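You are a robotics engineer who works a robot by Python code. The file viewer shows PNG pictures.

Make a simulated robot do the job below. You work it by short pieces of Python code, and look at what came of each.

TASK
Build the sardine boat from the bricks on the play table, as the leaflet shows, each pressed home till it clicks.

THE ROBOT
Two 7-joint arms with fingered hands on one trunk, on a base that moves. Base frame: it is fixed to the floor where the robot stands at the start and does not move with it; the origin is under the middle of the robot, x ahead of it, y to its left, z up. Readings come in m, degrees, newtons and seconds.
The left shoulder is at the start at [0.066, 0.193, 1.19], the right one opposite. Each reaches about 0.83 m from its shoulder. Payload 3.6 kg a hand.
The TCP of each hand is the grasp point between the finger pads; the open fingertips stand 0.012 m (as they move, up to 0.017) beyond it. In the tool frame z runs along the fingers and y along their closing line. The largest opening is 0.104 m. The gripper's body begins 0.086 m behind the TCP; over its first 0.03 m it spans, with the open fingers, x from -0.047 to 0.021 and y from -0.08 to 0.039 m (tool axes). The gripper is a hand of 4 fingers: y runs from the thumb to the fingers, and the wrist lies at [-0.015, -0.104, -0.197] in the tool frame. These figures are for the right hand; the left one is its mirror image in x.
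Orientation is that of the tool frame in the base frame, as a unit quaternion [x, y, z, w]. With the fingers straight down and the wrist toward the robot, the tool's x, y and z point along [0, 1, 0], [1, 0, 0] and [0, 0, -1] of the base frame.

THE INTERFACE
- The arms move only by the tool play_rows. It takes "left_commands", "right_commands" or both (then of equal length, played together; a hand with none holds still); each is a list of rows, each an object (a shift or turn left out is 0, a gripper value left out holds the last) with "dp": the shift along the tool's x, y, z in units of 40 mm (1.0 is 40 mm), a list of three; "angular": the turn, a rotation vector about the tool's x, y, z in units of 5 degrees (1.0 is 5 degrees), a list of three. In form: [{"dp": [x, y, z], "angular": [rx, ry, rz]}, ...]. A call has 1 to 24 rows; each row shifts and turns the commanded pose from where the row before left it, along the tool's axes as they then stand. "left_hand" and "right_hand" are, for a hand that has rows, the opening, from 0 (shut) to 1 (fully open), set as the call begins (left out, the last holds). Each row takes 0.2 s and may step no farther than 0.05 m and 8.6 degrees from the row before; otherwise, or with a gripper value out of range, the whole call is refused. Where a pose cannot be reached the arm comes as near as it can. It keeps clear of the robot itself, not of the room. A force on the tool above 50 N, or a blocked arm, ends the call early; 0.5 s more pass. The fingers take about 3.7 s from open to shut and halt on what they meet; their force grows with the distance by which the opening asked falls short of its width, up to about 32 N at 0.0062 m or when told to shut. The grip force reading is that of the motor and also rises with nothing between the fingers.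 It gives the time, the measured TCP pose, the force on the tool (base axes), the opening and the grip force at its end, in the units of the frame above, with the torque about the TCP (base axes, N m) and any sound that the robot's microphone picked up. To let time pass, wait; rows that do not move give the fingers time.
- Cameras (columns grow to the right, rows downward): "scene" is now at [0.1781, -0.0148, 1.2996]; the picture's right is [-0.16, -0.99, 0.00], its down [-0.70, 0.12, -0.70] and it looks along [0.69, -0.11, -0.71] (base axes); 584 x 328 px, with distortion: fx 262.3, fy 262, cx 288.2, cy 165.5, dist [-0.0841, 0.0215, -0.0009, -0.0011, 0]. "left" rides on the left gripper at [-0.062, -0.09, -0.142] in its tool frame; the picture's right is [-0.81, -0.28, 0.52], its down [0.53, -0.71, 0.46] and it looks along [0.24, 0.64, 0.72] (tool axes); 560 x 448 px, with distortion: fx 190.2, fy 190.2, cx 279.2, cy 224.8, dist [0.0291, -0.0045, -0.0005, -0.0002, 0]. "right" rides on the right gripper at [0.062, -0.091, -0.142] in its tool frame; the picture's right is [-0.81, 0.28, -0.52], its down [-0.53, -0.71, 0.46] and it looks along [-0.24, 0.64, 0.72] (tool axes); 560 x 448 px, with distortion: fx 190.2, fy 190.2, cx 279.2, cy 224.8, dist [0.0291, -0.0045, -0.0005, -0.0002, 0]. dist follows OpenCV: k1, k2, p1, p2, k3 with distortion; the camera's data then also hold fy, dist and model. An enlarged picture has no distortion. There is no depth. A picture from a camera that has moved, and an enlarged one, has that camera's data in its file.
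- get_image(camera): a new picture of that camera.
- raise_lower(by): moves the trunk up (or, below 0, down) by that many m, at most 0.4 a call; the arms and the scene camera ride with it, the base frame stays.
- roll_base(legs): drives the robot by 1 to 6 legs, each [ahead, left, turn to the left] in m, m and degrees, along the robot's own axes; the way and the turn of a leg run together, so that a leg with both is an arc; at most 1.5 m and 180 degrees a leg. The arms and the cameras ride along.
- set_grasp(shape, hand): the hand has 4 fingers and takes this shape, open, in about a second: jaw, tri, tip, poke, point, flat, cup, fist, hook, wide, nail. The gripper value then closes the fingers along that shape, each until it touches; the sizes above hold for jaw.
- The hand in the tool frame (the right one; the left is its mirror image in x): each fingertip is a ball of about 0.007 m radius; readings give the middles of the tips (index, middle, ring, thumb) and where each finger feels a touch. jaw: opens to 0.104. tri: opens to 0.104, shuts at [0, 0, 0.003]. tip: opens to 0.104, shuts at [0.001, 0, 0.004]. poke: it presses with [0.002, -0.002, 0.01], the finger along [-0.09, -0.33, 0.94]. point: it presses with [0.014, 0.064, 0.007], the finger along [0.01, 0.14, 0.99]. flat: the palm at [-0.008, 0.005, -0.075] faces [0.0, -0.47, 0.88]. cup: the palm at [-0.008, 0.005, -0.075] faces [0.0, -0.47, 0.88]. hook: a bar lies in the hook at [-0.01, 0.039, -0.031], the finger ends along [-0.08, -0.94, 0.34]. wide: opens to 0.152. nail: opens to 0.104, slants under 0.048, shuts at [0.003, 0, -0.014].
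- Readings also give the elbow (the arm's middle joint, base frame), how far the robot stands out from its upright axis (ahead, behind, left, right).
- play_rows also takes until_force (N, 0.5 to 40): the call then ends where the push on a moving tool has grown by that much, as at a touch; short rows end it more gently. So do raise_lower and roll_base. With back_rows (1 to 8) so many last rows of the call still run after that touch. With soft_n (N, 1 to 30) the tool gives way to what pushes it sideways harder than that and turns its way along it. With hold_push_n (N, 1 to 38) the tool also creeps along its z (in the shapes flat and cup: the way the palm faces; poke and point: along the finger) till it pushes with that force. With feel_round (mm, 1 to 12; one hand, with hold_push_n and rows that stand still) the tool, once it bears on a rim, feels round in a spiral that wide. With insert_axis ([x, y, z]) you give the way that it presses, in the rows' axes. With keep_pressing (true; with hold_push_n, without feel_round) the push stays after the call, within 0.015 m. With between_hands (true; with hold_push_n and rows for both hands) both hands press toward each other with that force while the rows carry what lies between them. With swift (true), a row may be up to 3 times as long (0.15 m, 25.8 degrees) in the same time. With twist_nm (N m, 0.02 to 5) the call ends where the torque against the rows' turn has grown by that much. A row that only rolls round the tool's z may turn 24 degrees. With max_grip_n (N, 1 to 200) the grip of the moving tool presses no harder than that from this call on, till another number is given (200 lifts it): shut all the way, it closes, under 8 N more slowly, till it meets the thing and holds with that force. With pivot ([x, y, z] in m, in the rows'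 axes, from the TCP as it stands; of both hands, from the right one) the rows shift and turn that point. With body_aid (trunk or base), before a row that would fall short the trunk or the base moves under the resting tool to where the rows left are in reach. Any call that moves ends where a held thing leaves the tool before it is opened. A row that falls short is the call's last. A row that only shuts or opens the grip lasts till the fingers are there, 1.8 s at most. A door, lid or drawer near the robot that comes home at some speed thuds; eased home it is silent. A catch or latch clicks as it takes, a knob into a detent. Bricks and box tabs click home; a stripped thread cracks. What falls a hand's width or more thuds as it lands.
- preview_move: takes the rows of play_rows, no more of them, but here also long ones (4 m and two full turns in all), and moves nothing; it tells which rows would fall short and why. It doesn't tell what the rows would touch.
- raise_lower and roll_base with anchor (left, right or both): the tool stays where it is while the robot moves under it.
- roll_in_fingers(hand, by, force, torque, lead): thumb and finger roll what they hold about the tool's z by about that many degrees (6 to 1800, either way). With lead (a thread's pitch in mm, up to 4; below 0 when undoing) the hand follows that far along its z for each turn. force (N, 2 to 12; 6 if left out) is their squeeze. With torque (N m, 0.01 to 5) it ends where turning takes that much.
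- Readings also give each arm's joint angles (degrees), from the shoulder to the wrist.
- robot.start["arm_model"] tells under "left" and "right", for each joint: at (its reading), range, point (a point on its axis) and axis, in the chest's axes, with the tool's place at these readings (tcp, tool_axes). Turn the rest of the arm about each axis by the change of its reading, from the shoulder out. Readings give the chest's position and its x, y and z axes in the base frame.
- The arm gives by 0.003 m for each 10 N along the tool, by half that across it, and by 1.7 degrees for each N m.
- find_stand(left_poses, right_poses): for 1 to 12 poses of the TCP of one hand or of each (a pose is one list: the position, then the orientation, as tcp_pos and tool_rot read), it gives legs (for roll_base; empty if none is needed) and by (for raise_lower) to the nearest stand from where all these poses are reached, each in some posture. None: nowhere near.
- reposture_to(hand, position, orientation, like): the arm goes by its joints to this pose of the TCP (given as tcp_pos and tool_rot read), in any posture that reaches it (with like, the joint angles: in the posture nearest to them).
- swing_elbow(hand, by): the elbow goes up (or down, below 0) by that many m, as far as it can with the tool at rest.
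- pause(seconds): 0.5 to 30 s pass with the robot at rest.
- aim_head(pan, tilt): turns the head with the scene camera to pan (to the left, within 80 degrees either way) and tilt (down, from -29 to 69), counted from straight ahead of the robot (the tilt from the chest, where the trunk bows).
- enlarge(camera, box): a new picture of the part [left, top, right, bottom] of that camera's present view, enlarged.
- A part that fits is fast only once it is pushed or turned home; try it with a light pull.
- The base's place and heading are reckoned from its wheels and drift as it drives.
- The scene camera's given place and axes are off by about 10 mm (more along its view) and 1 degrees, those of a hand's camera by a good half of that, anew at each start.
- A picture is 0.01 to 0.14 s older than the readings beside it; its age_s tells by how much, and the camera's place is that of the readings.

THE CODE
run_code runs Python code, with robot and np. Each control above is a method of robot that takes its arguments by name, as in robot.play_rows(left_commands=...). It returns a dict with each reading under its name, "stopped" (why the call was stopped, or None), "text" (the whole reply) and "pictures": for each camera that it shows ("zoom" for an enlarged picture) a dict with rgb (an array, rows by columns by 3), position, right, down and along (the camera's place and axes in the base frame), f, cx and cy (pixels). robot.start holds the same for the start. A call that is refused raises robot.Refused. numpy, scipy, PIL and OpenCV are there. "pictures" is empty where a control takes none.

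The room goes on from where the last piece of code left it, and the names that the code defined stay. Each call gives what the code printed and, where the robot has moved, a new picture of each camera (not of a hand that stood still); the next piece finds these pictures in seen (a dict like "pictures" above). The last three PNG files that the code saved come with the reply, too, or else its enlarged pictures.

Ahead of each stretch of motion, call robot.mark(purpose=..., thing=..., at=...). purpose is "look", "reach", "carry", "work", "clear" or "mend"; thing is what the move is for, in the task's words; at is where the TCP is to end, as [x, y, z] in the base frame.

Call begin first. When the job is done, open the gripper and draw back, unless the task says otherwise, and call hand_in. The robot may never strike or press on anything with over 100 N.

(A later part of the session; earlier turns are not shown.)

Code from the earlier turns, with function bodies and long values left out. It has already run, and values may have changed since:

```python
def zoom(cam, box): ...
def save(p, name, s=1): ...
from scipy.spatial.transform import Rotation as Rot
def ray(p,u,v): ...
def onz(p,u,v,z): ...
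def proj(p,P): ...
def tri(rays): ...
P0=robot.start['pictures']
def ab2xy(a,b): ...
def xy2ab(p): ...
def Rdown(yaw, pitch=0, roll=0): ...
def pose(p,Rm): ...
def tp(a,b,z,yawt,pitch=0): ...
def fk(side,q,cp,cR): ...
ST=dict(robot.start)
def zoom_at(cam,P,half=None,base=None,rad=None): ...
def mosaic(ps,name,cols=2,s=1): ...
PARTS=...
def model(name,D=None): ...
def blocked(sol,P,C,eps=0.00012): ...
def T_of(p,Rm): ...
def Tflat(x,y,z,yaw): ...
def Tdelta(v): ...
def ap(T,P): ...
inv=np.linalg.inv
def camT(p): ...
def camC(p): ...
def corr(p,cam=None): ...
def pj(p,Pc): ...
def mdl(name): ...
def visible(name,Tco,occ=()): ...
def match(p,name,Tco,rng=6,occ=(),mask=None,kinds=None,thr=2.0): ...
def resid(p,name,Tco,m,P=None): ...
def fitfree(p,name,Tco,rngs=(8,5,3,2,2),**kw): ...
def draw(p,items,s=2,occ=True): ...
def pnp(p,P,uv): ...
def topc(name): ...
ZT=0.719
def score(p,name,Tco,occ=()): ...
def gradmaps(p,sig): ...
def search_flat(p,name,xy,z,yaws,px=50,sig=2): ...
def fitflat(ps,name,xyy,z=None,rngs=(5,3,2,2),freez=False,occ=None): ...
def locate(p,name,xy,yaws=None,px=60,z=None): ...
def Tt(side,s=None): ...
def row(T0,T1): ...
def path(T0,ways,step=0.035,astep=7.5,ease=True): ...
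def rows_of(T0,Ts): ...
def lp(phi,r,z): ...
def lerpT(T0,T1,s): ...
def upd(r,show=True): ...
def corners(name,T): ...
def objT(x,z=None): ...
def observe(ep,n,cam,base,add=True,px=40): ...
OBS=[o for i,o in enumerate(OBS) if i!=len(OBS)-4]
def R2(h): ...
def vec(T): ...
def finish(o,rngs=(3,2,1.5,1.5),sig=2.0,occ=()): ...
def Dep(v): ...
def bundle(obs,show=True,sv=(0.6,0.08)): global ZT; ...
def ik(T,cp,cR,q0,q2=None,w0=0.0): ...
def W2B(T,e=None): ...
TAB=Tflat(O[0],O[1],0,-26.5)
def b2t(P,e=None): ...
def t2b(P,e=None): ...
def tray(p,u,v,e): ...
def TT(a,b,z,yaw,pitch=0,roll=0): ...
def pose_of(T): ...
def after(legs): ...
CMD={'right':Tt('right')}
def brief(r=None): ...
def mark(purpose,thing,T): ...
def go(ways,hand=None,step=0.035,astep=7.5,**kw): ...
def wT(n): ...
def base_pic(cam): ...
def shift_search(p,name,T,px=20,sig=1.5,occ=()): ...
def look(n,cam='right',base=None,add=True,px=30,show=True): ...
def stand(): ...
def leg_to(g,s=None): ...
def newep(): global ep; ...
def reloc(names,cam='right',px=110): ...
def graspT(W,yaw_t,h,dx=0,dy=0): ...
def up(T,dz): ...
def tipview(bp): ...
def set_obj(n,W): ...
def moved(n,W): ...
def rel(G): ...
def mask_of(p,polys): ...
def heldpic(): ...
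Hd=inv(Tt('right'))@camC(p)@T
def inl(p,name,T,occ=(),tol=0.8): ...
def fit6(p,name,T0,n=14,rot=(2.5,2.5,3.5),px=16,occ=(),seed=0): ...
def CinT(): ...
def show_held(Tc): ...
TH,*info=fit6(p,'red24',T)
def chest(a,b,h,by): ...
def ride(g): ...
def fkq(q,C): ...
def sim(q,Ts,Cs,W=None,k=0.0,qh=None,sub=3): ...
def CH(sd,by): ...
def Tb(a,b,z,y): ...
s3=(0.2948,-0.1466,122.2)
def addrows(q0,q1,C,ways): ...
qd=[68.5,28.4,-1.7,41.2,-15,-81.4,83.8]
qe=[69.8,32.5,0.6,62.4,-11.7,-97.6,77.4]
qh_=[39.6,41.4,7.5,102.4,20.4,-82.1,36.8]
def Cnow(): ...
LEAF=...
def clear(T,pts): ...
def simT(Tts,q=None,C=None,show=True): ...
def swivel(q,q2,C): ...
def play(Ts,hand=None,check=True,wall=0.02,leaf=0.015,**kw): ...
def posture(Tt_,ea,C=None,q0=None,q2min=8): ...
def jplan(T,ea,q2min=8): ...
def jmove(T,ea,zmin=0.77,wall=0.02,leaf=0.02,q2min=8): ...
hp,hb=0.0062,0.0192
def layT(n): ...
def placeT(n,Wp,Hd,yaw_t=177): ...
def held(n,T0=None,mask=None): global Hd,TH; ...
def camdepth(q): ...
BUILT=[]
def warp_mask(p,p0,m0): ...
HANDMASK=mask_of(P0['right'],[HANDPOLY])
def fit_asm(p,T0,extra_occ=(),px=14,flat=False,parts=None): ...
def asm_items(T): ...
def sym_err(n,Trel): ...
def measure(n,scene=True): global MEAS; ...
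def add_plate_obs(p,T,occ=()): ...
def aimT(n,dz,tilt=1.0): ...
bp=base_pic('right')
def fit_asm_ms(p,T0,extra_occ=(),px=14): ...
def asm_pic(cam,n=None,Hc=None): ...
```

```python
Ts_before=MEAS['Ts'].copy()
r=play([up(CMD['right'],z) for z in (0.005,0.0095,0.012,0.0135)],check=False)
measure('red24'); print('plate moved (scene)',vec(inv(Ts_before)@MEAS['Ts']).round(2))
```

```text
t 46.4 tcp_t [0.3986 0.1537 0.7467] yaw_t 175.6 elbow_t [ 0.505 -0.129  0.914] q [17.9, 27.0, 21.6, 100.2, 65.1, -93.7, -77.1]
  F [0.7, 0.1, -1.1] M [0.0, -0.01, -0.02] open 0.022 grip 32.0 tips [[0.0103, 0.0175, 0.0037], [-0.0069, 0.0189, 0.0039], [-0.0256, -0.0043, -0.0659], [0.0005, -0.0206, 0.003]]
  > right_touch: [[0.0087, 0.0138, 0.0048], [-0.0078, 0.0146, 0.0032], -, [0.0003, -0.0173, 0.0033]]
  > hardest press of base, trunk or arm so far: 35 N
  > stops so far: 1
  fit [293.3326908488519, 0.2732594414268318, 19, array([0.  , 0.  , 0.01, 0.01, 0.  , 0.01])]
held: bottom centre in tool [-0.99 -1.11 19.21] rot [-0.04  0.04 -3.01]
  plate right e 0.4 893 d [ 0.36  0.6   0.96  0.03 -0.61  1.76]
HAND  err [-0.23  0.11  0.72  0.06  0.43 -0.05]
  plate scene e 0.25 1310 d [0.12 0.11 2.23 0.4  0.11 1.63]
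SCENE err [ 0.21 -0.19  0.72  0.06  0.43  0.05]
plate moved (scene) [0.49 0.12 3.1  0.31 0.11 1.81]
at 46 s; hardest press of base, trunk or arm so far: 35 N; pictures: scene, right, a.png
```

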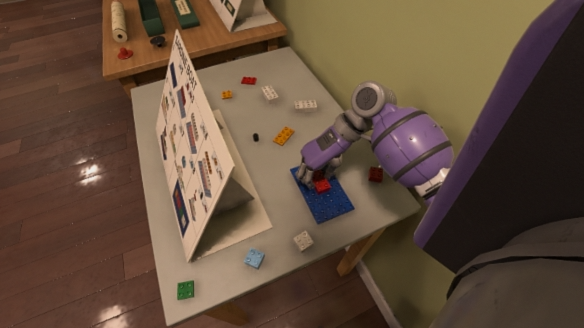

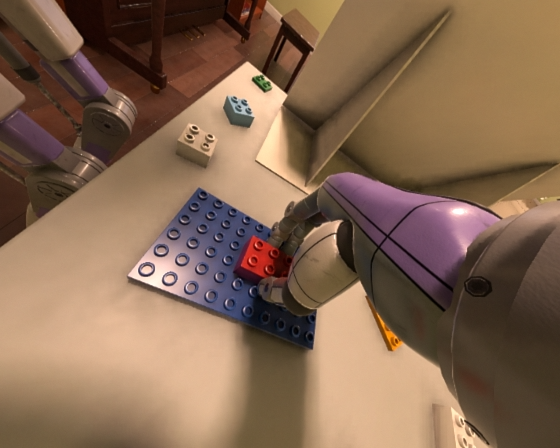

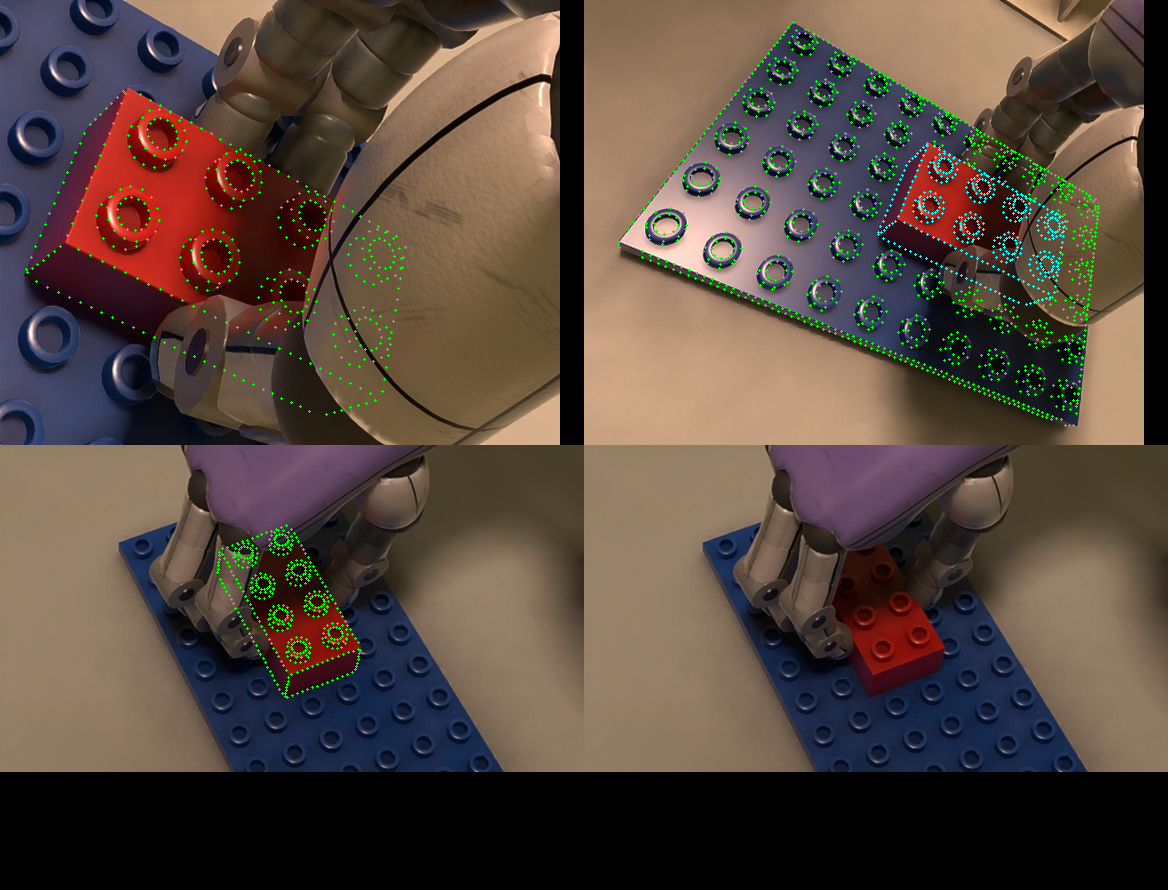

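```python
mark('clear','red 2x4 brick',up(CMD['right'],0.077))
r=play([up(CMD['right'],-0.0015),up(CMD['right'],-0.0028)],check=False,quiet=True)
r=play([CMD['right']],hand=0.48,check=False)
BUILT.append('red24')
r=upd(robot.raise_lower(by=0.08),False); brief(r); CMD['right']=Tt('right'); print(Cnow())
def track_plate(cam='scene'):
    p,T=asm_pic(cam);W=camC(p)@T;c=np.array(p['position']);W[:3,3]=c+(W[:3,3]-c)*(ZT-c[2])/(W[2,3]-c[2])
    if any(o['key'][1]=='plate' for o in OBS): moved('plate',W)
    else: set_obj('plate',W)
    return p,T
p,T=track_plate(); o=look('red22','scene',add=False)
mosaic([draw(p,asm_items(T),1),p],'a.png')
G=graspT(wT('red22'),53,0.019)
q,w,l,P=jplan(up(G,0.04),0.46,q2min=6)
print(simT(path(fkq(ST['right_joint angles'],Cnow())[0],[inv(W2B(TAB))@up(G,0.03)])))
```

```text
t 48.7 tcp_t [0.3984 0.1537 0.7425] yaw_t 175.6 elbow_t [ 0.506 -0.128  0.915] q [17.7, 26.8, 21.5, 99.8, 64.9, -93.3, -77.6]
  F [-0.1, 0.1, 0.5] M [-0.01, 0.03, 0.01] open 0.05 grip 0.1 tips [[0.0096, 0.0317, 0.0041], [-0.0087, 0.0324, 0.0039], [-0.0251, -0.0069, -0.0559], [-0.0008, -0.0325, 0.0023]]
  > right_mean force: [-0.22, 0.01, 0.95]
  > hardest press of base, trunk or arm so far: 35 N
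  > stops so far: 1
t 50.2 tcp_t [0.3936 0.1512 0.8211] yaw_t 175.7 elbow_t [ 0.562 -0.124  1.043] q [9.9, 40.9, 4.2, 92.0, 76.5, -77.4, -73.6]
  F [0.0, -0.3, 0.5] M [-0.08, -0.03, -0.01] open 0.0501 grip 0.0 tips [[0.0096, 0.0317, 0.0041], [-0.0087, 0.0324, 0.0039], [-0.0255, -0.0071, -0.0553], [-0.0008, -0.0325, 0.0023]]
  > the right forearm leant on something, up to 33 N
  > hardest press of base, trunk or arm so far: 35 N
  > stops so far: 1
[[-0.299  -0.9506 -0.0831  0.1888]
 [ 0.9188 -0.3103  0.244  -0.2726]
 [-0.2577 -0.0034  0.9662  1.2845]
 [ 0.      0.      0.      1.    ]]
  plate scene e 0.25 1776 d [-0.29 -0.02  0.21  0.04  0.1   1.55]
red22 scene d [ 0.49  0.23 -1.25] dyaw 0.09 e 0.24 249
  jplan q [ -8.  10.  28. 109.  -2. -62.  38.] elbow [ 0.46  -0.266  0.99 ] wall 0.000 elbow leaf 0.125 knuck table 0.193 tilt 12
  tcp [(0.393, 0.151, 0.821), (0.407, 0.148, 0.799), (0.427, 0.145, 0.783), (0.456, 0.141, 0.773), (0.495, 0.132, 0.77), (0.543, 0.114, 0.778)]
  sim: wall -0.004 elbow leaf 0.129 knuck table 0.179 err 0.000 elbow [ 0.372 -0.242  0.97 ] q [  2.  -5.  42. 107.  -4. -59.  15.] min q2,q4,q6 [ -5.  93. -76.]
(array([  2.3738,  -5.3673,  42.3745, 107.474 ,  -4.4625, -58.7598,  15.2924]), np.float64(-0.003761618881971518), np.float64(0.12914883457531873), np.float64(0.17911701258203072))
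at 50 s; hardest press of base, trunk or arm so far: 35 N; pictures: scene, right, left, a.png
```

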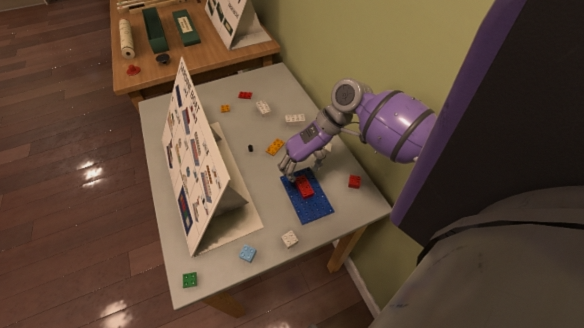

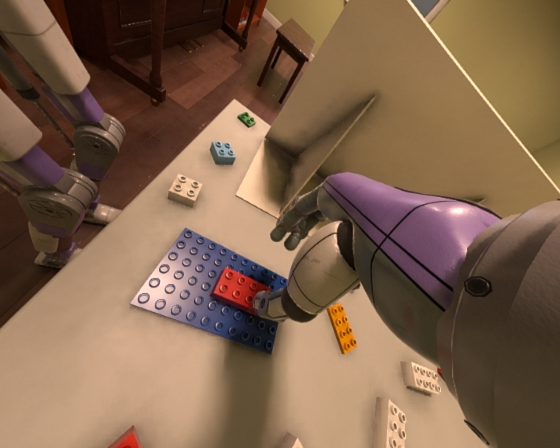

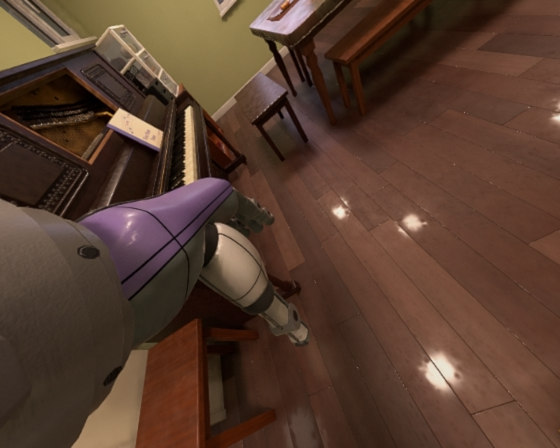

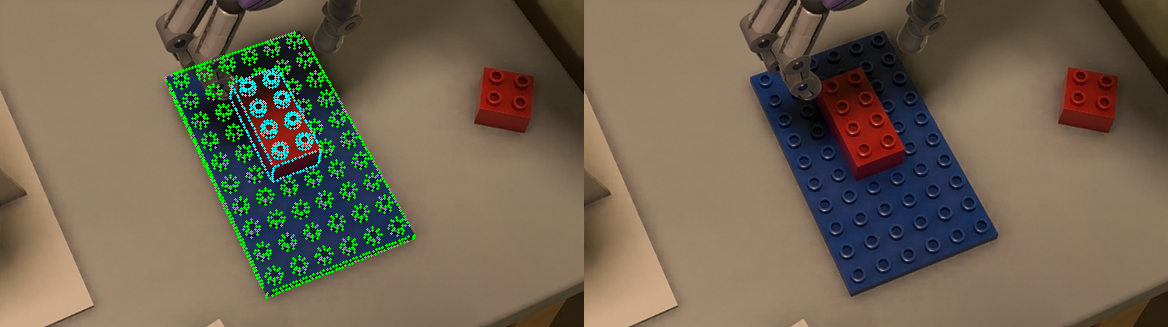

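```python
def chest(a,b,h,by):
    Rz=Rot.from_euler('z',h,degrees=True).as_matrix()
    return np.array([a,b,0])+Rz@[np.interp(by,[-.2,-.08,0,.08],[.085,.065,.048,.013]),0,1.199+by+np.interp(by,[0,.08],[0,.005])], Rz@Rot.from_euler('y',np.interp(by,[-.2,-.08,0,.08],[39,32,26.3,14.9]),degrees=True).as_matrix()
def sim_raise(q0,sd,b0,b1,anchor=False):
    T0=fkq(q0,CH(sd,b0))[0];bs_=np.linspace(b0,b1,11)[1:]
    out=sim(q0,[T0 if anchor else up(T0,b-b0) for b in bs_],[CH(sd,b) for b in bs_]);return out[-1][0].round(1),out[-1][2][3].round(3)
print(sim_raise([17.7,26.8,21.5,99.8,64.9,-93.3,-77.6],stand(),0,.08),ST['right_joint angles'])
print(sim_raise(qh_,s3,-.08,0),[38.1,36.3,9.4,98.8,16.2,-83.3,31.4])
print(sim_raise(qd,s3,0,-.08,True),qe)
C=Cnow();q0=np.array(ST['right_joint angles'])
print([round(clear(*fkq(q0+(q-q0)*s,C)[:2])[0][0],3) for s in np.linspace(0,1,21)])
print(ST['left_joint angles'],ST['left_elbow'])
```

```text
(array([ 13.4,  26.1,  18.6,  92.5,  62. , -93.1, -79.3]), array([ 0.503, -0.131,  1.002])) [9.9, 40.9, 4.2, 92.0, 76.5, -77.4, -73.6]
(array([ 37.6,  40.5,   5.3,  98.8,  19.4, -81.4,  36. ]), array([0.556, 0.184, 0.965])) [38.1, 36.3, 9.4, 98.8, 16.2, -83.3, 31.4]
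(array([ 69.5,  32.3,   1.3,  63.1, -12.3, -98.1,  76.8]), array([0.458, 0.27 , 0.917])) [69.8, 32.5, 0.6, 62.4, -11.7, -97.6, 77.4]
[np.float64(0.0), np.float64(0.005), np.float64(0.009), np.float64(0.013), np.float64(0.018), np.float64(0.023), np.float64(0.027), np.float64(0.032), np.float64(0.037), np.float64(0.042), np.float64(0.047), np.float64(0.052), np.float64(0.057), np.float64(0.062), np.float64(0.065), np.float64(0.067), np.float64(0.069), np.float64(0.058), np.float64(0.044), np.float64(0.03), np.float64(0.016)]
[10.9, 6.2, 54.9, 135.4, -3.7, -102.4, 15.4] [0.0852, -0.212, 0.9737]
at 50 s; hardest press of base, trunk or arm so far: 35 N; pictures: none, as the robot has not moved
```

```python
def hover_fit(n,show=True):
    """part under the open hand, in the command frame"""
    bp=base_pic('right');W=wT(n);p=zoom_at('right',corners(n,W),base=bp);p['mask']=warp_mask(p,bp,OPENMASK)
    T0=inv(camC(p))@W;T=shift_search(p,n,T0,40);Wb=camC(p)@T
    x,e,k=fitflat([p],n,[Wb[0,3],Wb[1,3],np.degrees(np.arctan2(Wb[1,0],Wb[0,0]))],z=Wb[2,3],freez=True,rngs=(6,4,3,2,2));Wf=objT(x,x[3]);T=inv(camC(p))@Wf
    print(n,'d',((Wf-W)[:3,3]*1e3).round(2),'dyaw %.2f'%vec(inv(W)@Wf)[5],'e',e,k,'inl %.0f'%inl(p,n,T));show_held(T)
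    if show: save(draw(p,[(n,T)],1),'a.png')
    Wc=CMD['right']@CinT()@T
    return dict(p=p,T=T,W=Wf,Wc=Wc,e=e,k=k,d=np.linalg.norm((Wf-W)[:3,3]))
OPENMASK=mask_of(P0['right'],[[(251,296),(262,288),(284,286),(288,258),(270,244),(268,230),(290,193),(328,172),(560,180),(560,448),(440,448),(420,365),(345,295),(305,327),(280,326),(254,318)]])
G=graspT(wT('red22'),53,0.019)
mark('reach','red 2x2 brick',G)
r=jmove(up(G,0.045),0.46,zmin=0.765,wall=-0.003,q2min=6)
hv=hover_fit('red22')
```

```text
jplan q [ -8.  10.  29. 110.  -2. -63.  37.] elbow [ 0.46  -0.266  0.99 ] wall 0.000 elbow leaf 0.125 knuck table 0.196 tilt 12
  tcp [(0.393, 0.151, 0.821), (0.406, 0.148, 0.8), (0.426, 0.145, 0.785), (0.455, 0.141, 0.776), (0.494, 0.132, 0.774), (0.543, 0.114, 0.783)]
t 51.4 tcp_t [0.4036 0.1503 0.8122] yaw_t 168.3 elbow_t [ 0.562 -0.13   1.038] q [8.5, 39.2, 5.7, 93.0, 71.4, -76.1, -66.2]
  F [-0.4, 0.0, 0.3] M [0.03, 0.04, 0.01] open 0.0501 grip 0.0 tips [[0.0096, 0.0317, 0.0041], [-0.0087, 0.0324, 0.0039], [-0.0255, -0.0071, -0.0553], [-0.0008, -0.0325, 0.0023]]
  > the right forearm leant on something, up to 46 N
  > hardest press of base, trunk or arm so far: 44 N
  > stops so far: 2
  > stopped (right hand): the arm was blocked (forearm on something outside); the commanded pose is now the measured one
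red22 d [-1.01 -0.34 -0.87] dyaw 0.07 e 0.25 89 inl 121
held: bottom centre in tool [   4.01 -138.9   102.28] rot [  -2.64   -1.85 -154.74]
at 51 s; hardest press of base, trunk or arm so far: 44 N; pictures: scene, right, left, a.png
```

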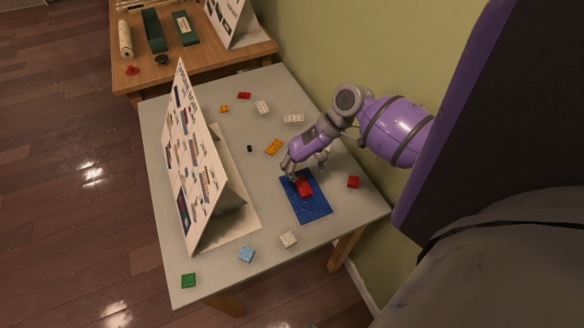

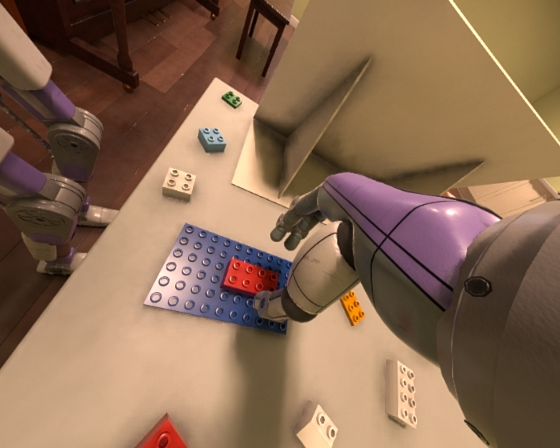

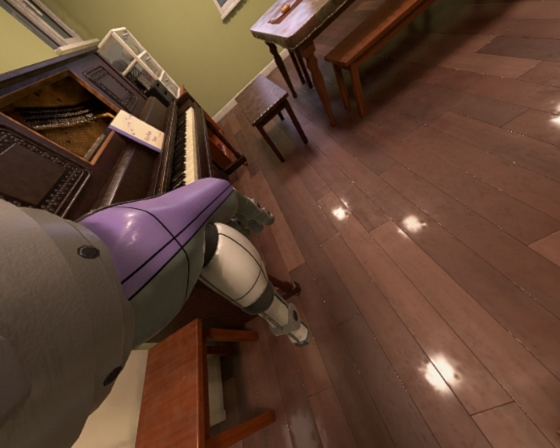

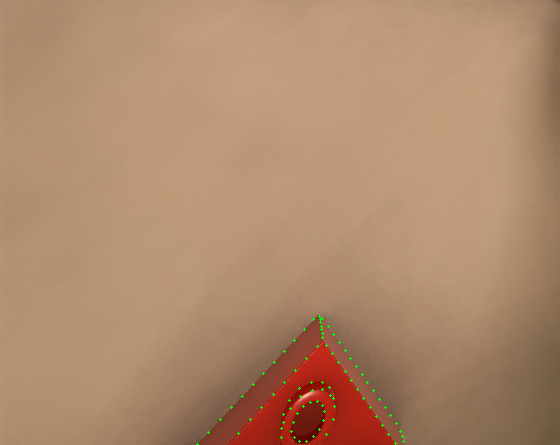

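```python
print(r['text']); C=Cnow(); print(C); T,pts,ax=fkq(ST['right_joint angles'],C); print(pts, ax[3])
N2=(0.068,-0.258,95); s=stand(); l=leg_to(N2); print(s,l)
def drive_check(g,show=True):
    s=stand();l=leg_to(g);C=Cnow();res=[]
    for u in np.linspace(0,1,11):
        t=np.radians(l[2])*u;V=np.eye(2) if abs(t)<1e-6 else np.array([[np.sin(t),-(1-np.cos(t))],[1-np.cos(t),np.sin(t)]])/t
        c=s[:2]+R2(np.radians(s[2]))@V@(np.array(l[:2])*u);Cu=Tflat(*c,0,s[2]+l[2]*u)@inv(Tflat(*s[:2],0,s[2]))@C
        T,pts,_=fkq(ST['right_joint angles'],Cu);w,lf,_t=clear(T,pts);leg=min(np.hypot(max(0,abs(c[0]-a)-.02),.03-c[1]) for a in (.05,.54));res.append((w[0],lf[0],leg,*T[:3,3]))
    res=np.array(res)
    if show: print('  wall',res[:,0].round(3),'\n  leaf',res[:,1].round(3),'\n  leg',res[:,2].round(3),'tcp end',res[-1,3:].round(3))
    return res
drive_check(N2)
```

```text
time_s: 51.4
left_tcp_pos: [-0.1308, 0.0219, 0.9686]
left_tool_rot: [-0.497, 0.868, 0.003, 0.0]
left_wrist_force: [0.7, 0.8, -0.1]
left_wrist_torque: [0.01, 0.0, -0.02]
left_opening: 0.1037
left_grip_force: 0.1
left_shape: jaw
left_fingertips: [[-0.0062, 0.0578, 0.0028], [0.0111, 0.0587, 0.0036], [0.0285, 0.0599, 0.0004], [0.0002, -0.0591, 0.002]]
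left_joint angles: [10.9, 6.2, 54.9, 135.4, -3.7, -102.3, 15.4]
left_elbow: [0.086, -0.2134, 0.9723]
right_tcp_pos: [0.7137, -0.0012, 0.8122]
right_tool_rot: [-0.421, 0.907, -0.028, -0.004]
right_wrist_force: [-0.4, 0.0, 0.3]
right_wrist_torque: [0.03, 0.04, 0.01]
right_opening: 0.0501
right_grip_force: 0.0
right_shape: tri
right_fingertips: [[0.0096, 0.0317, 0.0041], [-0.0087, 0.0324, 0.0039], [-0.0255, -0.0071, -0.0553], [-0.0008, -0.0325, 0.0023]]
right_joint angles: [8.5, 39.2, 5.7, 93.0, 71.4, -76.1, -66.2]
right_elbow: [0.7197, -0.3228, 1.0376]
the right forearm leant on something, up to 46 N
trunk travel left (down, up): [-0.502, 0.034]
robot x, y, heading: [0.3277, -0.2833, 79.4]
stands out: [0.409, 0.26, 0.583, 0.502]
chest position: [0.327, -0.2725, 1.2844]
chest axes: [[0.1755, 0.9507, -0.2559], [-0.9834, 0.1815, -0.0001], [0.0463, 0.2517, 0.9667]]
head pan, tilt: [-42.0, 54.9]
hardest press of base, trunk or arm so far: 44 N
stops so far: 2
stopped (right hand): the arm was blocked (forearm on something outside); the commanded pose is now the measured one
[[-0.299  -0.9509 -0.0793  0.1931]
 [ 0.9193 -0.3094  0.2433 -0.2726]
 [-0.2559 -0.0001  0.9667  1.2844]
 [ 0.      0.      0.      1.    ]]
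[[ 0.3056 -0.2157  1.2793]
 [ 0.3702 -0.1946  1.2793]
 [ 0.4289 -0.1839  1.2072]
 [ 0.5592 -0.1306  1.0377]
 [ 0.5524 -0.037   1.0146]
 [ 0.5     0.1516  1.0132]
 [ 0.4694  0.1565  0.9678]] [0.7423 0.2106 0.6361]
[  0.1988  -0.2818 107.8771] [0.04932912998265703, 0.12377514416751846, -12.877113622701629]
  wall [0.001 0.011 0.021 0.031 0.042 0.052 0.063 0.074 0.083 0.091 0.098] 
  leaf [0.13  0.127 0.124 0.122 0.119 0.116 0.113 0.11  0.108 0.105 0.102] 
  leg [0.337 0.331 0.326 0.32  0.315 0.31  0.305 0.3   0.296 0.292 0.288] tcp end [0.363 0.117 0.812]
at 51 s; hardest press of base, trunk or arm so far: 44 N; pictures: none, as the robot has not moved
```

```python
def clear(T,pts):
    el=pts[3];wr=pts[5];f=pts[4];S=[('elbow',el,.063),('bulb',f+(wr-f)*.4,.072),('fore',f,.071),('wrist',wr,.055),('upper',(el+pts[1])/2,.065),('cuff',ap(T,[-.015,-.05,-.125]),.04),('cam',ap(T,[.062,-.091,-.142]),.025),('knuck',ap(T,[-.008,.025,-.06]),.036)]
    w=min((0.622-p[0]-r,n) for n,p,r in S);l=min((np.linalg.norm(LEAF-p,axis=1).min()-r,n) for n,p,r in S);t=min((p[2]-r-0.72,n) for n,p,r in S[:5])
    return w,l,t
def drive(g,purpose,thing):
    mark(purpose,thing,ride(g)); r=upd(robot.roll_base(legs=[leg_to(g)]),False); newep(); brief(r); print('stand',stand()); return r
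r=drive(N2,'mend','arm clear of the wall')
```

```text
t 53.3 tcp_t [0.3651 0.1183 0.8119] yaw_t 155.5 elbow_t [ 0.452 -0.191  1.036] q [8.6, 39.2, 5.8, 93.1, 71.4, -76.1, -66.2]
  F [-0.8, 0.6, 0.1] M [0.03, -0.01, -0.01] open 0.0501 grip 0.1 tips [[0.0096, 0.0317, 0.0041], [-0.0087, 0.0324, 0.0039], [-0.0255, -0.0071, -0.0553], [-0.0008, -0.0325, 0.0023]]
  > hardest press of base, trunk or arm so far: 44 N
  > stops so far: 2
stand [ 0.0687 -0.2562 94.9771]
at 53 s; hardest press of base, trunk or arm so far: 44 N; pictures: scene, right, left
```

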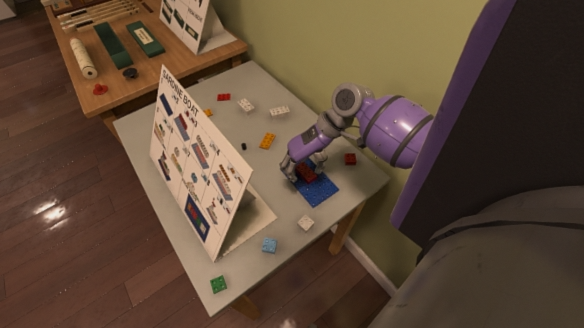

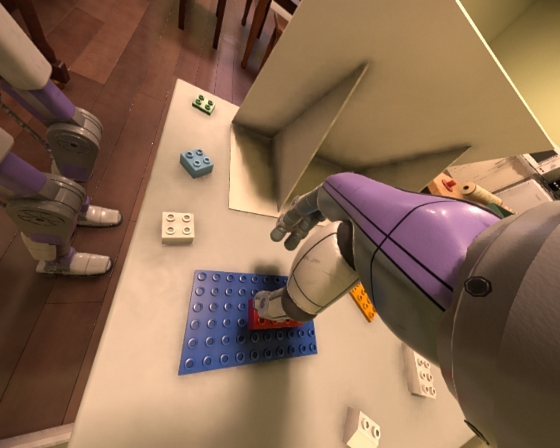

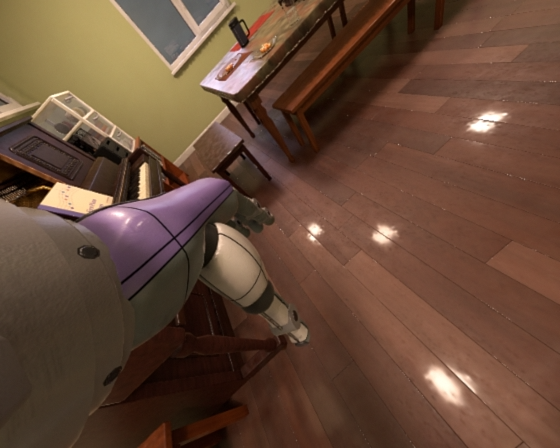

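```python
os_=reloc(['w22','lblue','green']); bs=base_pic('scene')
for n in ('red22','w22','or24','w24a'): look(n,'scene',bs)
def worst(pts):
    s=pts[1];w=pts[5];d=(w-s)/np.linalg.norm(w-s);k=np.sqrt(1-d[0]**2);out=[]
    for p,r in ((pts[3],.063),(pts[4],.071),(pts[4]+(w-pts[4])*.4,.072)):
        c=s+d*((p-s)@d);out.append(0.622-(c[0]+k*np.linalg.norm(p-c))-r)
    return min(out)
def simT(Tts,q=None,C=None,show=True):
    C=Cnow() if C is None else C;out=sim(ST['right_joint angles'] if q is None else q,Tts,C)
    cl=[clear(T,p) for _,T,p in out];w,l,t=[min(c[i] for c in cl) for i in range(3)];err=max(np.linalg.norm(o[1][:3,3]-T[:3,3]) for o,T in zip(out,Tts));Q=np.array([o[0] for o in out])
    if show: print('  sim: wall %.3f %s (worst %.3f) leaf %.3f %s table %.3f err %.3f elbow'%(*w,min(worst(p) for _,_,p in out),*l,t[0],err),out[-1][2][3].round(3),'q',out[-1][0].round(0),'min q2,q4,q6',Q[:,[1,3,5]].min(0).round(0))
    return out[-1][0],w[0],l[0],t[0]
C=Cnow();q=ST['right_joint angles']
for ways in ([Tb(.46,.12,.80,100),Tb(.543,.114,.765,53)],[Tb(.543,.114,.738,53)],[Tb(.53,.114,.775,60),Tb(.45,.11,.785,130),Tb(.397,.107,.755,177)]):
    q=simT(path(fkq(q,C)[0],ways),q,C)[0]
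G=graspT(wT('red22'),53,0.019)
mark('reach','red 2x2 brick',G)
r=go([TT(.46,.117,.80,100),up(G,0.026)],wall=0.012)
hv=hover_fit('red22')
```

```text
w22 right d [ 1.58 -0.29 -0.04] dyaw 0.22 e 0.28 252
w22 right d [ 0.02 -0.03 -0.06] dyaw 0.03 e 0.27 251
lblue right d [-0.38  0.11 -0.36] dyaw -0.02 e 0.24 252
green right d [-1.08  0.39 -0.53] dyaw -0.04 e 0.25 226
drift [ 5.0752 -9.7648 -1.7192] stand [ 0.0663 -0.2556 94.7192]
red22 scene d [ 1.98  0.78 -2.97] dyaw -0.08 e 0.23 249
w22 scene d [-0.28  0.96 -0.44] dyaw -0.04 e 0.23 241
or24 scene d [ 1.3   1.36 -1.8 ] dyaw -0.12 e 0.25 418
w24a scene d [ 0.03  0.53 -0.2 ] dyaw -0.12 e 0.24 421
  sim: wall 0.022 knuck (worst -0.005) leaf 0.114 knuck table 0.162 err 0.000 elbow [ 0.336 -0.222  0.977] q [  7.  12.  38.  92.  10. -56.   7.] min q2,q4,q6 [ 12.  92. -75.]
  sim: wall 0.022 knuck (worst 0.007) leaf 0.207 bulb table 0.149 err 0.000 elbow [ 0.335 -0.218  0.977] q [  8.  11.  37.  86.   9. -51.   6.] min q2,q4,q6 [ 11.  86. -51.]
  sim: wall 0.027 knuck (worst -0.014) leaf 0.127 knuck table 0.159 err 0.000 elbow [ 0.451 -0.154  1.042] q [  17.   40.   -2.   70.   79.  -81. -101.] min q2,q4,q6 [ 12.  70. -81.]
  sim: wall 0.021 knuck (worst -0.005) leaf 0.114 knuck table 0.162 err 0.000 elbow [ 0.336 -0.221  0.977] q [  7.  11.  38.  92.  10. -56.   7.] min q2,q4,q6 [ 11.  92. -74.]
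t 56.7 tcp_t [0.5431 0.1144 0.7648] yaw_t 52.9 elbow_t [ 0.34  -0.224  0.977] q [6.7, 12.3, 36.8, 91.5, 9.8, -55.8, 8.0]
  F [0.1, -0.7, -0.4] M [0.02, 0.0, -0.02] open 0.0501 grip 0.0 tips [[0.0096, 0.0317, 0.0041], [-0.0087, 0.0324, 0.0039], [-0.0255, -0.0071, -0.0553], [-0.0008, -0.0325, 0.0023]]
  > hardest press of base, trunk or arm so far: 44 N
  > stops so far: 2
red22 d [ 0.18 -0.77 -1.02] dyaw -0.20 e 0.27 229 inl 270
held: bottom centre in tool [ 0.22 -0.74 46.16] rot [-0.27  0.09 90.07]
at 57 s; hardest press of base, trunk or arm so far: 44 N; pictures: scene, right, a.png
```

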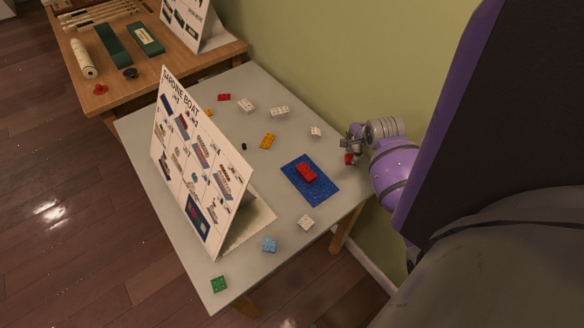

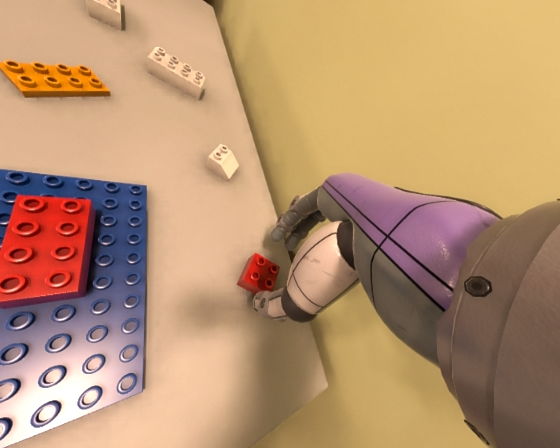

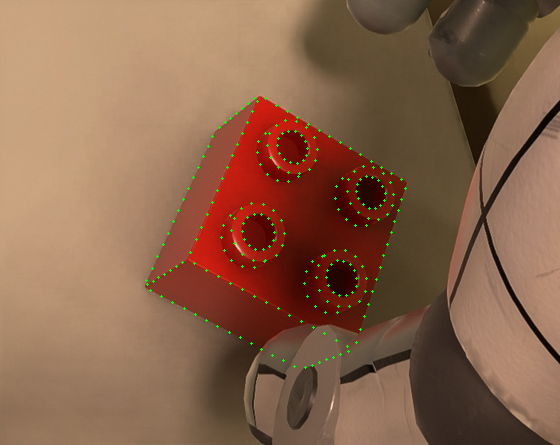

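```python
def grasp_cmd(hv,h,ox=0.0005,oy=-0.001):
    W=hv['Wc'];yw=np.degrees(np.arctan2(W[1,0],W[0,0]));cur=np.degrees(np.arctan2(CMD['right'][1,1],CMD['right'][0,1]));yw+=90*np.round((cur-yw)/90)
    return T_of(W[:3,3]+[0,0,h],Rdown(yw))@T_of([-ox,-oy,0],np.eye(3))
def pick(n,hv,h,**kw):
    global TH
    G=grasp_cmd(hv,h,**kw);go([G],step=0.014,wall=0.01,quiet=True);play([G],hand=0.0,check=False)
    p=held(n,inv(CinT())@inv(G)@hv['Wc']);return p
p=pick('red22',hv,0.019); save(draw(p,[('red22',TH)],1),'b.png')
assert ST['right_grip_force']>20 and abs(Hd[2,3]-0.019)<0.003
G=placeT('red22',wT('plate'),Hd)
mark('carry','red 2x2 brick',G)
r=go([up(CMD['right'],0.03),TT(.46,.11,.795,115),up(G,0.033)],wall=0.012)
measure('red22')
```

```text
sim: wall 0.021 knuck (worst 0.004) leaf 0.208 bulb table 0.149 err 0.000 elbow [ 0.337 -0.218  0.979] q [  8.  12.  36.  85.   9. -50.   7.] min q2,q4,q6 [ 12.  85. -54.]
t 59.4 tcp_t [0.544  0.1138 0.7386] yaw_t 53.0 elbow_t [ 0.338 -0.218  0.98 ] q [7.1, 12.8, 35.3, 85.9, 9.7, -50.5, 8.6]
  F [0.4, -0.3, -0.3] M [0.03, -0.03, 0.05] open 0.0221 grip 32.4 tips [[0.0092, 0.0185, 0.0041], [-0.0071, 0.0188, 0.0032], [-0.0243, -0.0062, -0.0617], [-0.0003, -0.0209, 0.0028]]
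  > right_mean force: [-0.03, -0.15, 0.22]
  > right_touch: [[0.0092, 0.0137, 0.0043], [-0.0071, 0.0151, 0.0036], -, [0.0, -0.0166, 0.0029]]
  > hardest press of base, trunk or arm so far: 44 N
  > stops so far: 2
  fit [214.22584655039958, 0.27145722558343577, 17, array([0.01, 0.  , 0.01, 0.01, 0.01, 0.01])]
held: bottom centre in tool [ 0.6  -1.46 18.76] rot [ 0.14 -0.71 87.93]
  sim: wall 0.021 knuck (worst -0.013) leaf 0.133 knuck table 0.159 err 0.000 elbow [ 0.463 -0.157  1.051] q [ 16.  43.  -2.  75.  81. -82. -97.] min q2,q4,q6 [ 13.  75. -82.]
t 63.8 tcp_t [0.3981 0.1093 0.7785] yaw_t 176.5 elbow_t [ 0.463 -0.158  1.052] q [16.4, 43.2, -2.1, 74.6, 81.8, -82.0, -96.9]
  F [0.2, -0.4, -0.1] M [0.02, -0.01, 0.03] open 0.0215 grip 32.2 tips [[0.0089, 0.0185, 0.0039], [-0.0077, 0.0185, 0.0053], [-0.026, -0.0046, -0.0667], [0.0013, -0.02, 0.0028]]
  > right_touch: [[0.0087, 0.015, 0.0043], [-0.0087, 0.0146, 0.0043], -, [0.0008, -0.0177, 0.002]]
  > hardest press of base, trunk or arm so far: 44 N
  > stops so far: 2
  fit [218.6131952795733, 0.2576421779169447, 18, array([0.01, 0.  , 0.01, 0.01, 0.01, 0.01])]
held: bottom centre in tool [ 0.7  -1.47 19.07] rot [ 0.44  0.08 90.87]
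  plate right e 0.25 988 d [ 0.07 -0.6  -0.44 -0.02 -0.02 -0.04]
HAND  err [-0.93  0.68 35.18  0.3  -0.7  -2.82]
  plate scene e 0.25 1515 d [-0.23 -0.47  0.44  0.05  0.03 -0.07]
SCENE err [-0.72  1.01 35.18  0.3  -0.7  -2.88]
at 64 s; hardest press of base, trunk or arm so far: 44 N; pictures: scene, right, b.png, a.png
```

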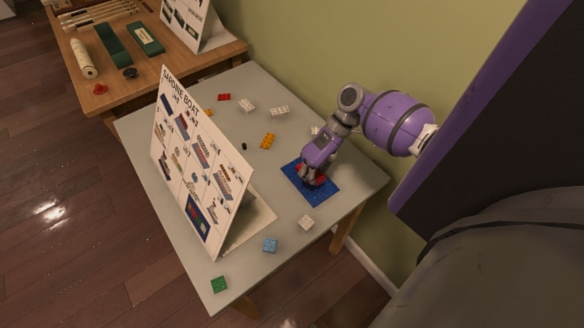

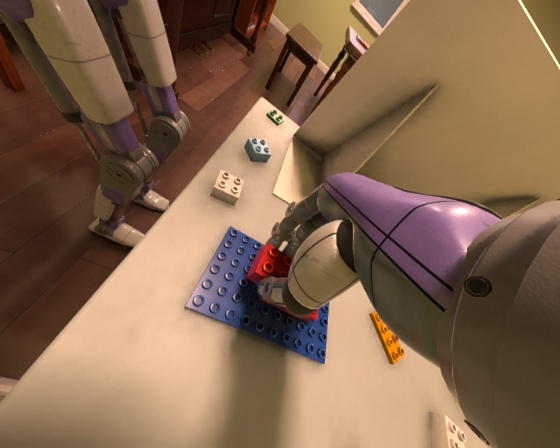

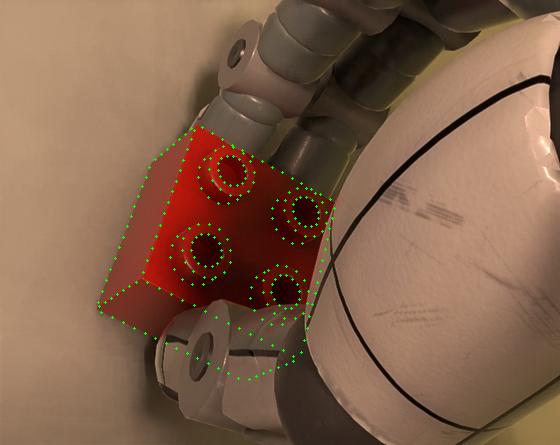

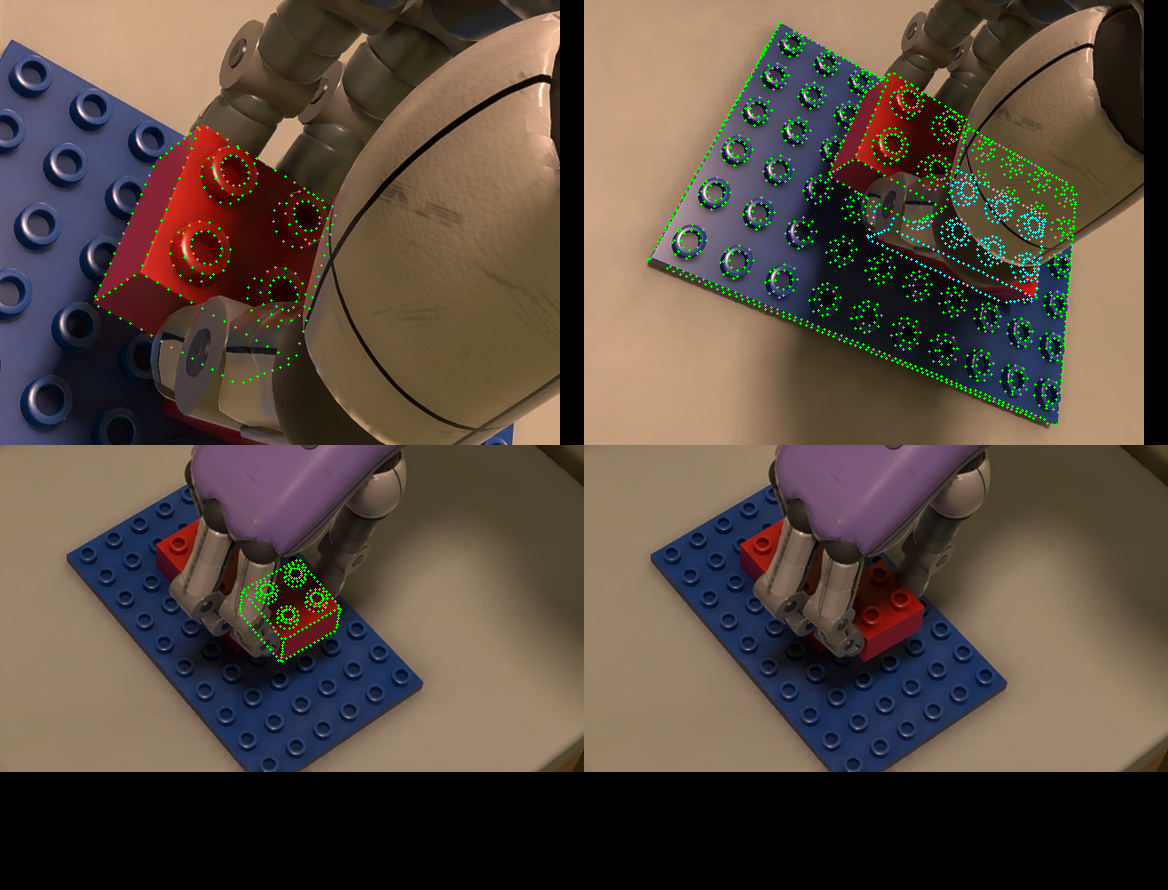

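```python
hp=0.0061
LAY={'red24':(-.016,0,hp),'red22':(.032,0,hp),'w24a':(.032,0,hp+hb),'w24b':(-.032,0,hp+hb),'or22':(-.048,0,hp+2*hb),'or24':(0,0,hp+2*hb),'green':(.016,0,2*hp+2*hb),'slope':(.048,0,hp+2*hb),'w22':(-.032,0,2*hp+2*hb),'lblue':(-.032,0,2*hp+3*hb),'red23':(-.024,0,2*hp+4*hb),'black':(-.04,-.008,3*hp+4*hb)}
def aimT(n,dz,dx=0,dy=0):
    Trel=MEAS['Trel'];nx,ny,_,kind=PARTS[n]
    L=min((layT(n)@Tflat(dx,dy,dz,90*k) for k in ([0] if kind=='slope' else range(4) if nx==ny else (0,2))),key=lambda L:abs(vec(inv(L)@Trel)[5]))
    return CMD['right']@Hd@inv(Trel)@L@inv(Hd)
r=play([aimT('red22',z*1e-3,dx*1e-3) for z,dx in ((31,1.2),(25,1.8),(17,1.8),(11,1.4),(7.5,1.0))])
measure('red22')
```

```text
sim: wall 0.055 bulb (worst 0.015) leaf 0.127 knuck table 0.170 err 0.000 elbow [ 0.454 -0.148  1.045] q [  18.   41.   -4.   68.   81.  -81. -104.] min q2,q4,q6 [ 41.  68. -82.]
t 65.0 tcp_t [0.3973 0.1059 0.7504] yaw_t 179.0 elbow_t [ 0.454 -0.152  1.042] q [18.6, 41.0, -4.4, 68.1, 80.7, -80.9, -103.8]
  F [0.4, 0.5, -0.9] M [0.0, 0.01, 0.0] open 0.0215 grip 32.2 tips [[0.0089, 0.0185, 0.0039], [-0.0077, 0.0185, 0.0053], [-0.026, -0.0046, -0.0667], [0.0013, -0.02, 0.0028]]
  > right_touch: [[0.0094, 0.0153, 0.004], [-0.0094, 0.0149, 0.0039], -, [0.0011, -0.0172, 0.0035]]
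  > hardest press of base, trunk or arm so far: 44 N
  > stops so far: 2
  fit [216.2882433243554, 0.2552688448923992, 20, array([0.  , 0.  , 0.01, 0.01, 0.01, 0.01])]
held: bottom centre in tool [ 0.65 -1.41 19.13] rot [ 0.39  0.02 90.9 ]
  plate right e 0.25 919 d [ 0.21  0.78 -0.62  0.03 -0.01 -0.09]
HAND  err [ 2.16  0.08  6.1   0.1  -0.07 -0.32]
  plate scene e 0.25 1374 d [-0.21 -0.48  0.5   0.09  0.   -0.11]
SCENE err [ 2.29  0.27  6.1   0.1  -0.07 -0.32]
at 65 s; hardest press of base, trunk or arm so far: 44 N; pictures: scene, right, a.png
```

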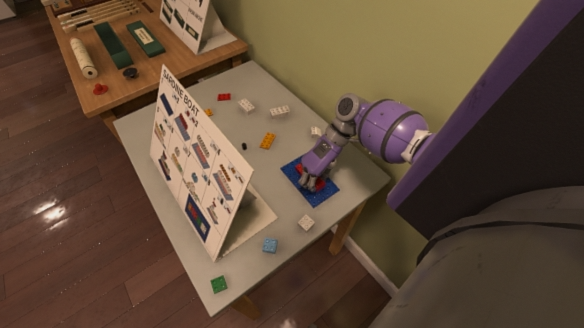

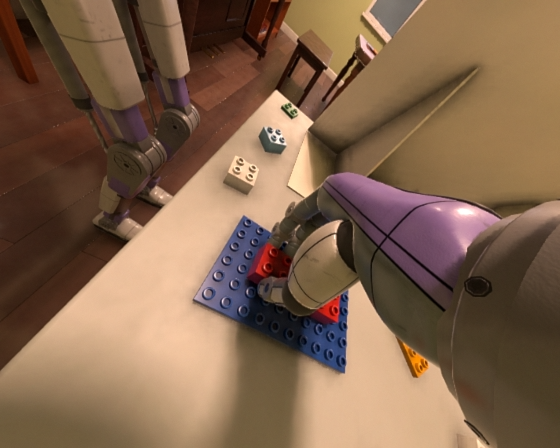

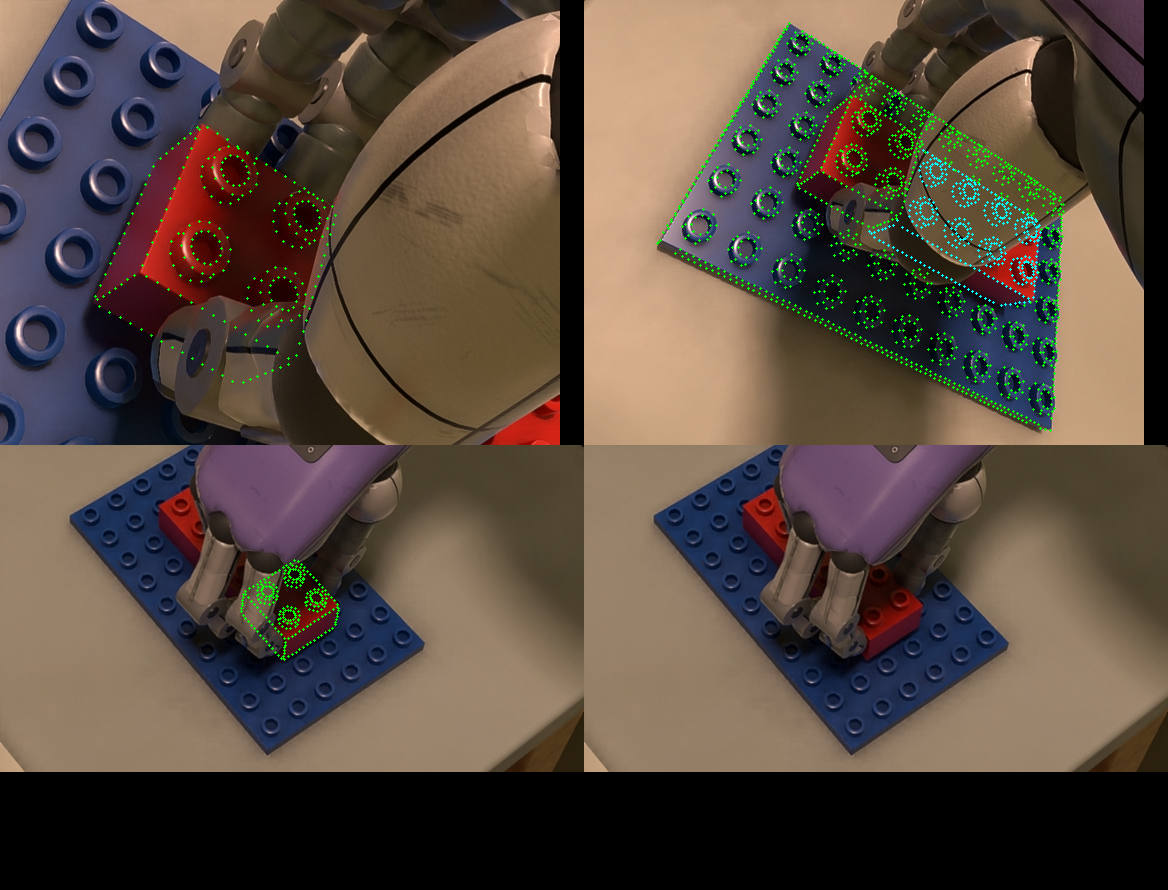

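```python
def seat(n,thing,dx=0.0,dy=0.0,f=5):
    z0=sym_err(n,MEAS['Trel'])[2];mark('work',thing,aimT(n,0))
    zs=[min(z0,max(5.8,z0-1.5)),5.3,4.2,3.0,1.8,0.6] if z0>5.3 else [z0,3.0,1.8,0.6]
    r=play([aimT(n,z*1e-3,dx,dy) for z in zs],until_force=f,check=False);measure(n);return sym_err(n,MEAS['Trel'])
def press(n,d=0.0135,f=30):
    k=int(np.ceil(d/0.0016));r=play([up(CMD['right'],-d*(i+1)/k) for i in range(k)],until_force=f,check=False);measure(n);return r
e=seat('red22','red 2x2 brick')
if np.hypot(*e[:2])<0.6 and e[2]<3.8 and abs(e[5])<1.2: r=press('red22')
```

```text
t 66.5 tcp_t [0.3972 0.1082 0.7472] yaw_t 179.6 elbow_t [ 0.452 -0.143  1.044] q [19.9, 40.5, -5.1, 66.4, 80.4, -81.0, -105.0]
  F [0.5, -1.2, 4.3] M [-0.03, -0.02, -0.03] open 0.0218 grip 31.4 tips [[0.0066, 0.0194, 0.0042], [-0.0099, 0.0186, 0.0036], [-0.026, -0.0046, -0.0667], [-0.0005, -0.021, 0.0033]]
  > right_touch: [[0.0068, 0.0147, 0.0049], [-0.011, 0.0145, 0.0048], -, [0.0003, -0.0166, 0.0031]]
  > hardest press of base, trunk or arm so far: 44 N
  > stops so far: 2
  fit [210.06429102835216, 0.27860768562152827, 20, array([0.02, 0.01, 0.03, 0.01, 0.01, 0.01])]
held: bottom centre in tool [-0.07 -1.39 18.8 ] rot [ 0.41  0.39 91.4 ]
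  plate right e 0.25 912 d [-0.95 -0.04  0.25  0.08  0.03 -0.33]
HAND  err [-0.2  -0.04  3.1   0.1  -0.34 -0.02]
  plate scene e 0.25 1347 d [-1.65 -0.92  0.44  0.12  0.02 -0.42]
SCENE err [ 0.01  0.01  3.1   0.1  -0.34  0.12]
t 68.6 tcp_t [0.3965 0.1096 0.7433] yaw_t 179.7 elbow_t [ 0.449 -0.141  1.044] q [20.8, 40.0, -5.5, 64.3, 80.3, -80.8, -106.4]
  F [-3.0, -4.5, 25.8] M [-0.03, 0.02, 0.04] open 0.0226 grip 31.8 tips [[0.0066, 0.0194, 0.0042], [-0.0098, 0.018, 0.0029], [-0.026, -0.0046, -0.0667], [-0.0005, -0.021, 0.0033]]
  > right_touch: [[0.0084, 0.0156, 0.0039], [-0.0092, 0.0142, 0.0038], -, [-0.0001, -0.0167, 0.0028]]
  > heard: click
  > hardest press of base, trunk or arm so far: 44 N
  > stops so far: 2
  fit [216.94723077986296, 0.247610364693608, 20, array([0.02, 0.01, 0.02, 0.01, 0.04, 0.02])]
held: bottom centre in tool [ 0.4  -1.37 17.52] rot [ 0.53  0.3  91.55]
  plate right e 0.25 895 d [-1.22 -0.24 -0.73 -0.   -0.14 -0.38]
HAND  err [-0.28 -0.08 -0.16  0.07 -0.04 -0.12]
  plate scene e 0.25 1343 d [-1.77 -0.94  0.36  0.04  0.05 -0.4 ]
SCENE err [-0.15  0.07 -0.16  0.07 -0.04 -0.1 ]
at 69 s; hardest press of base, trunk or arm so far: 44 N; pictures: scene, right, a.png
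```

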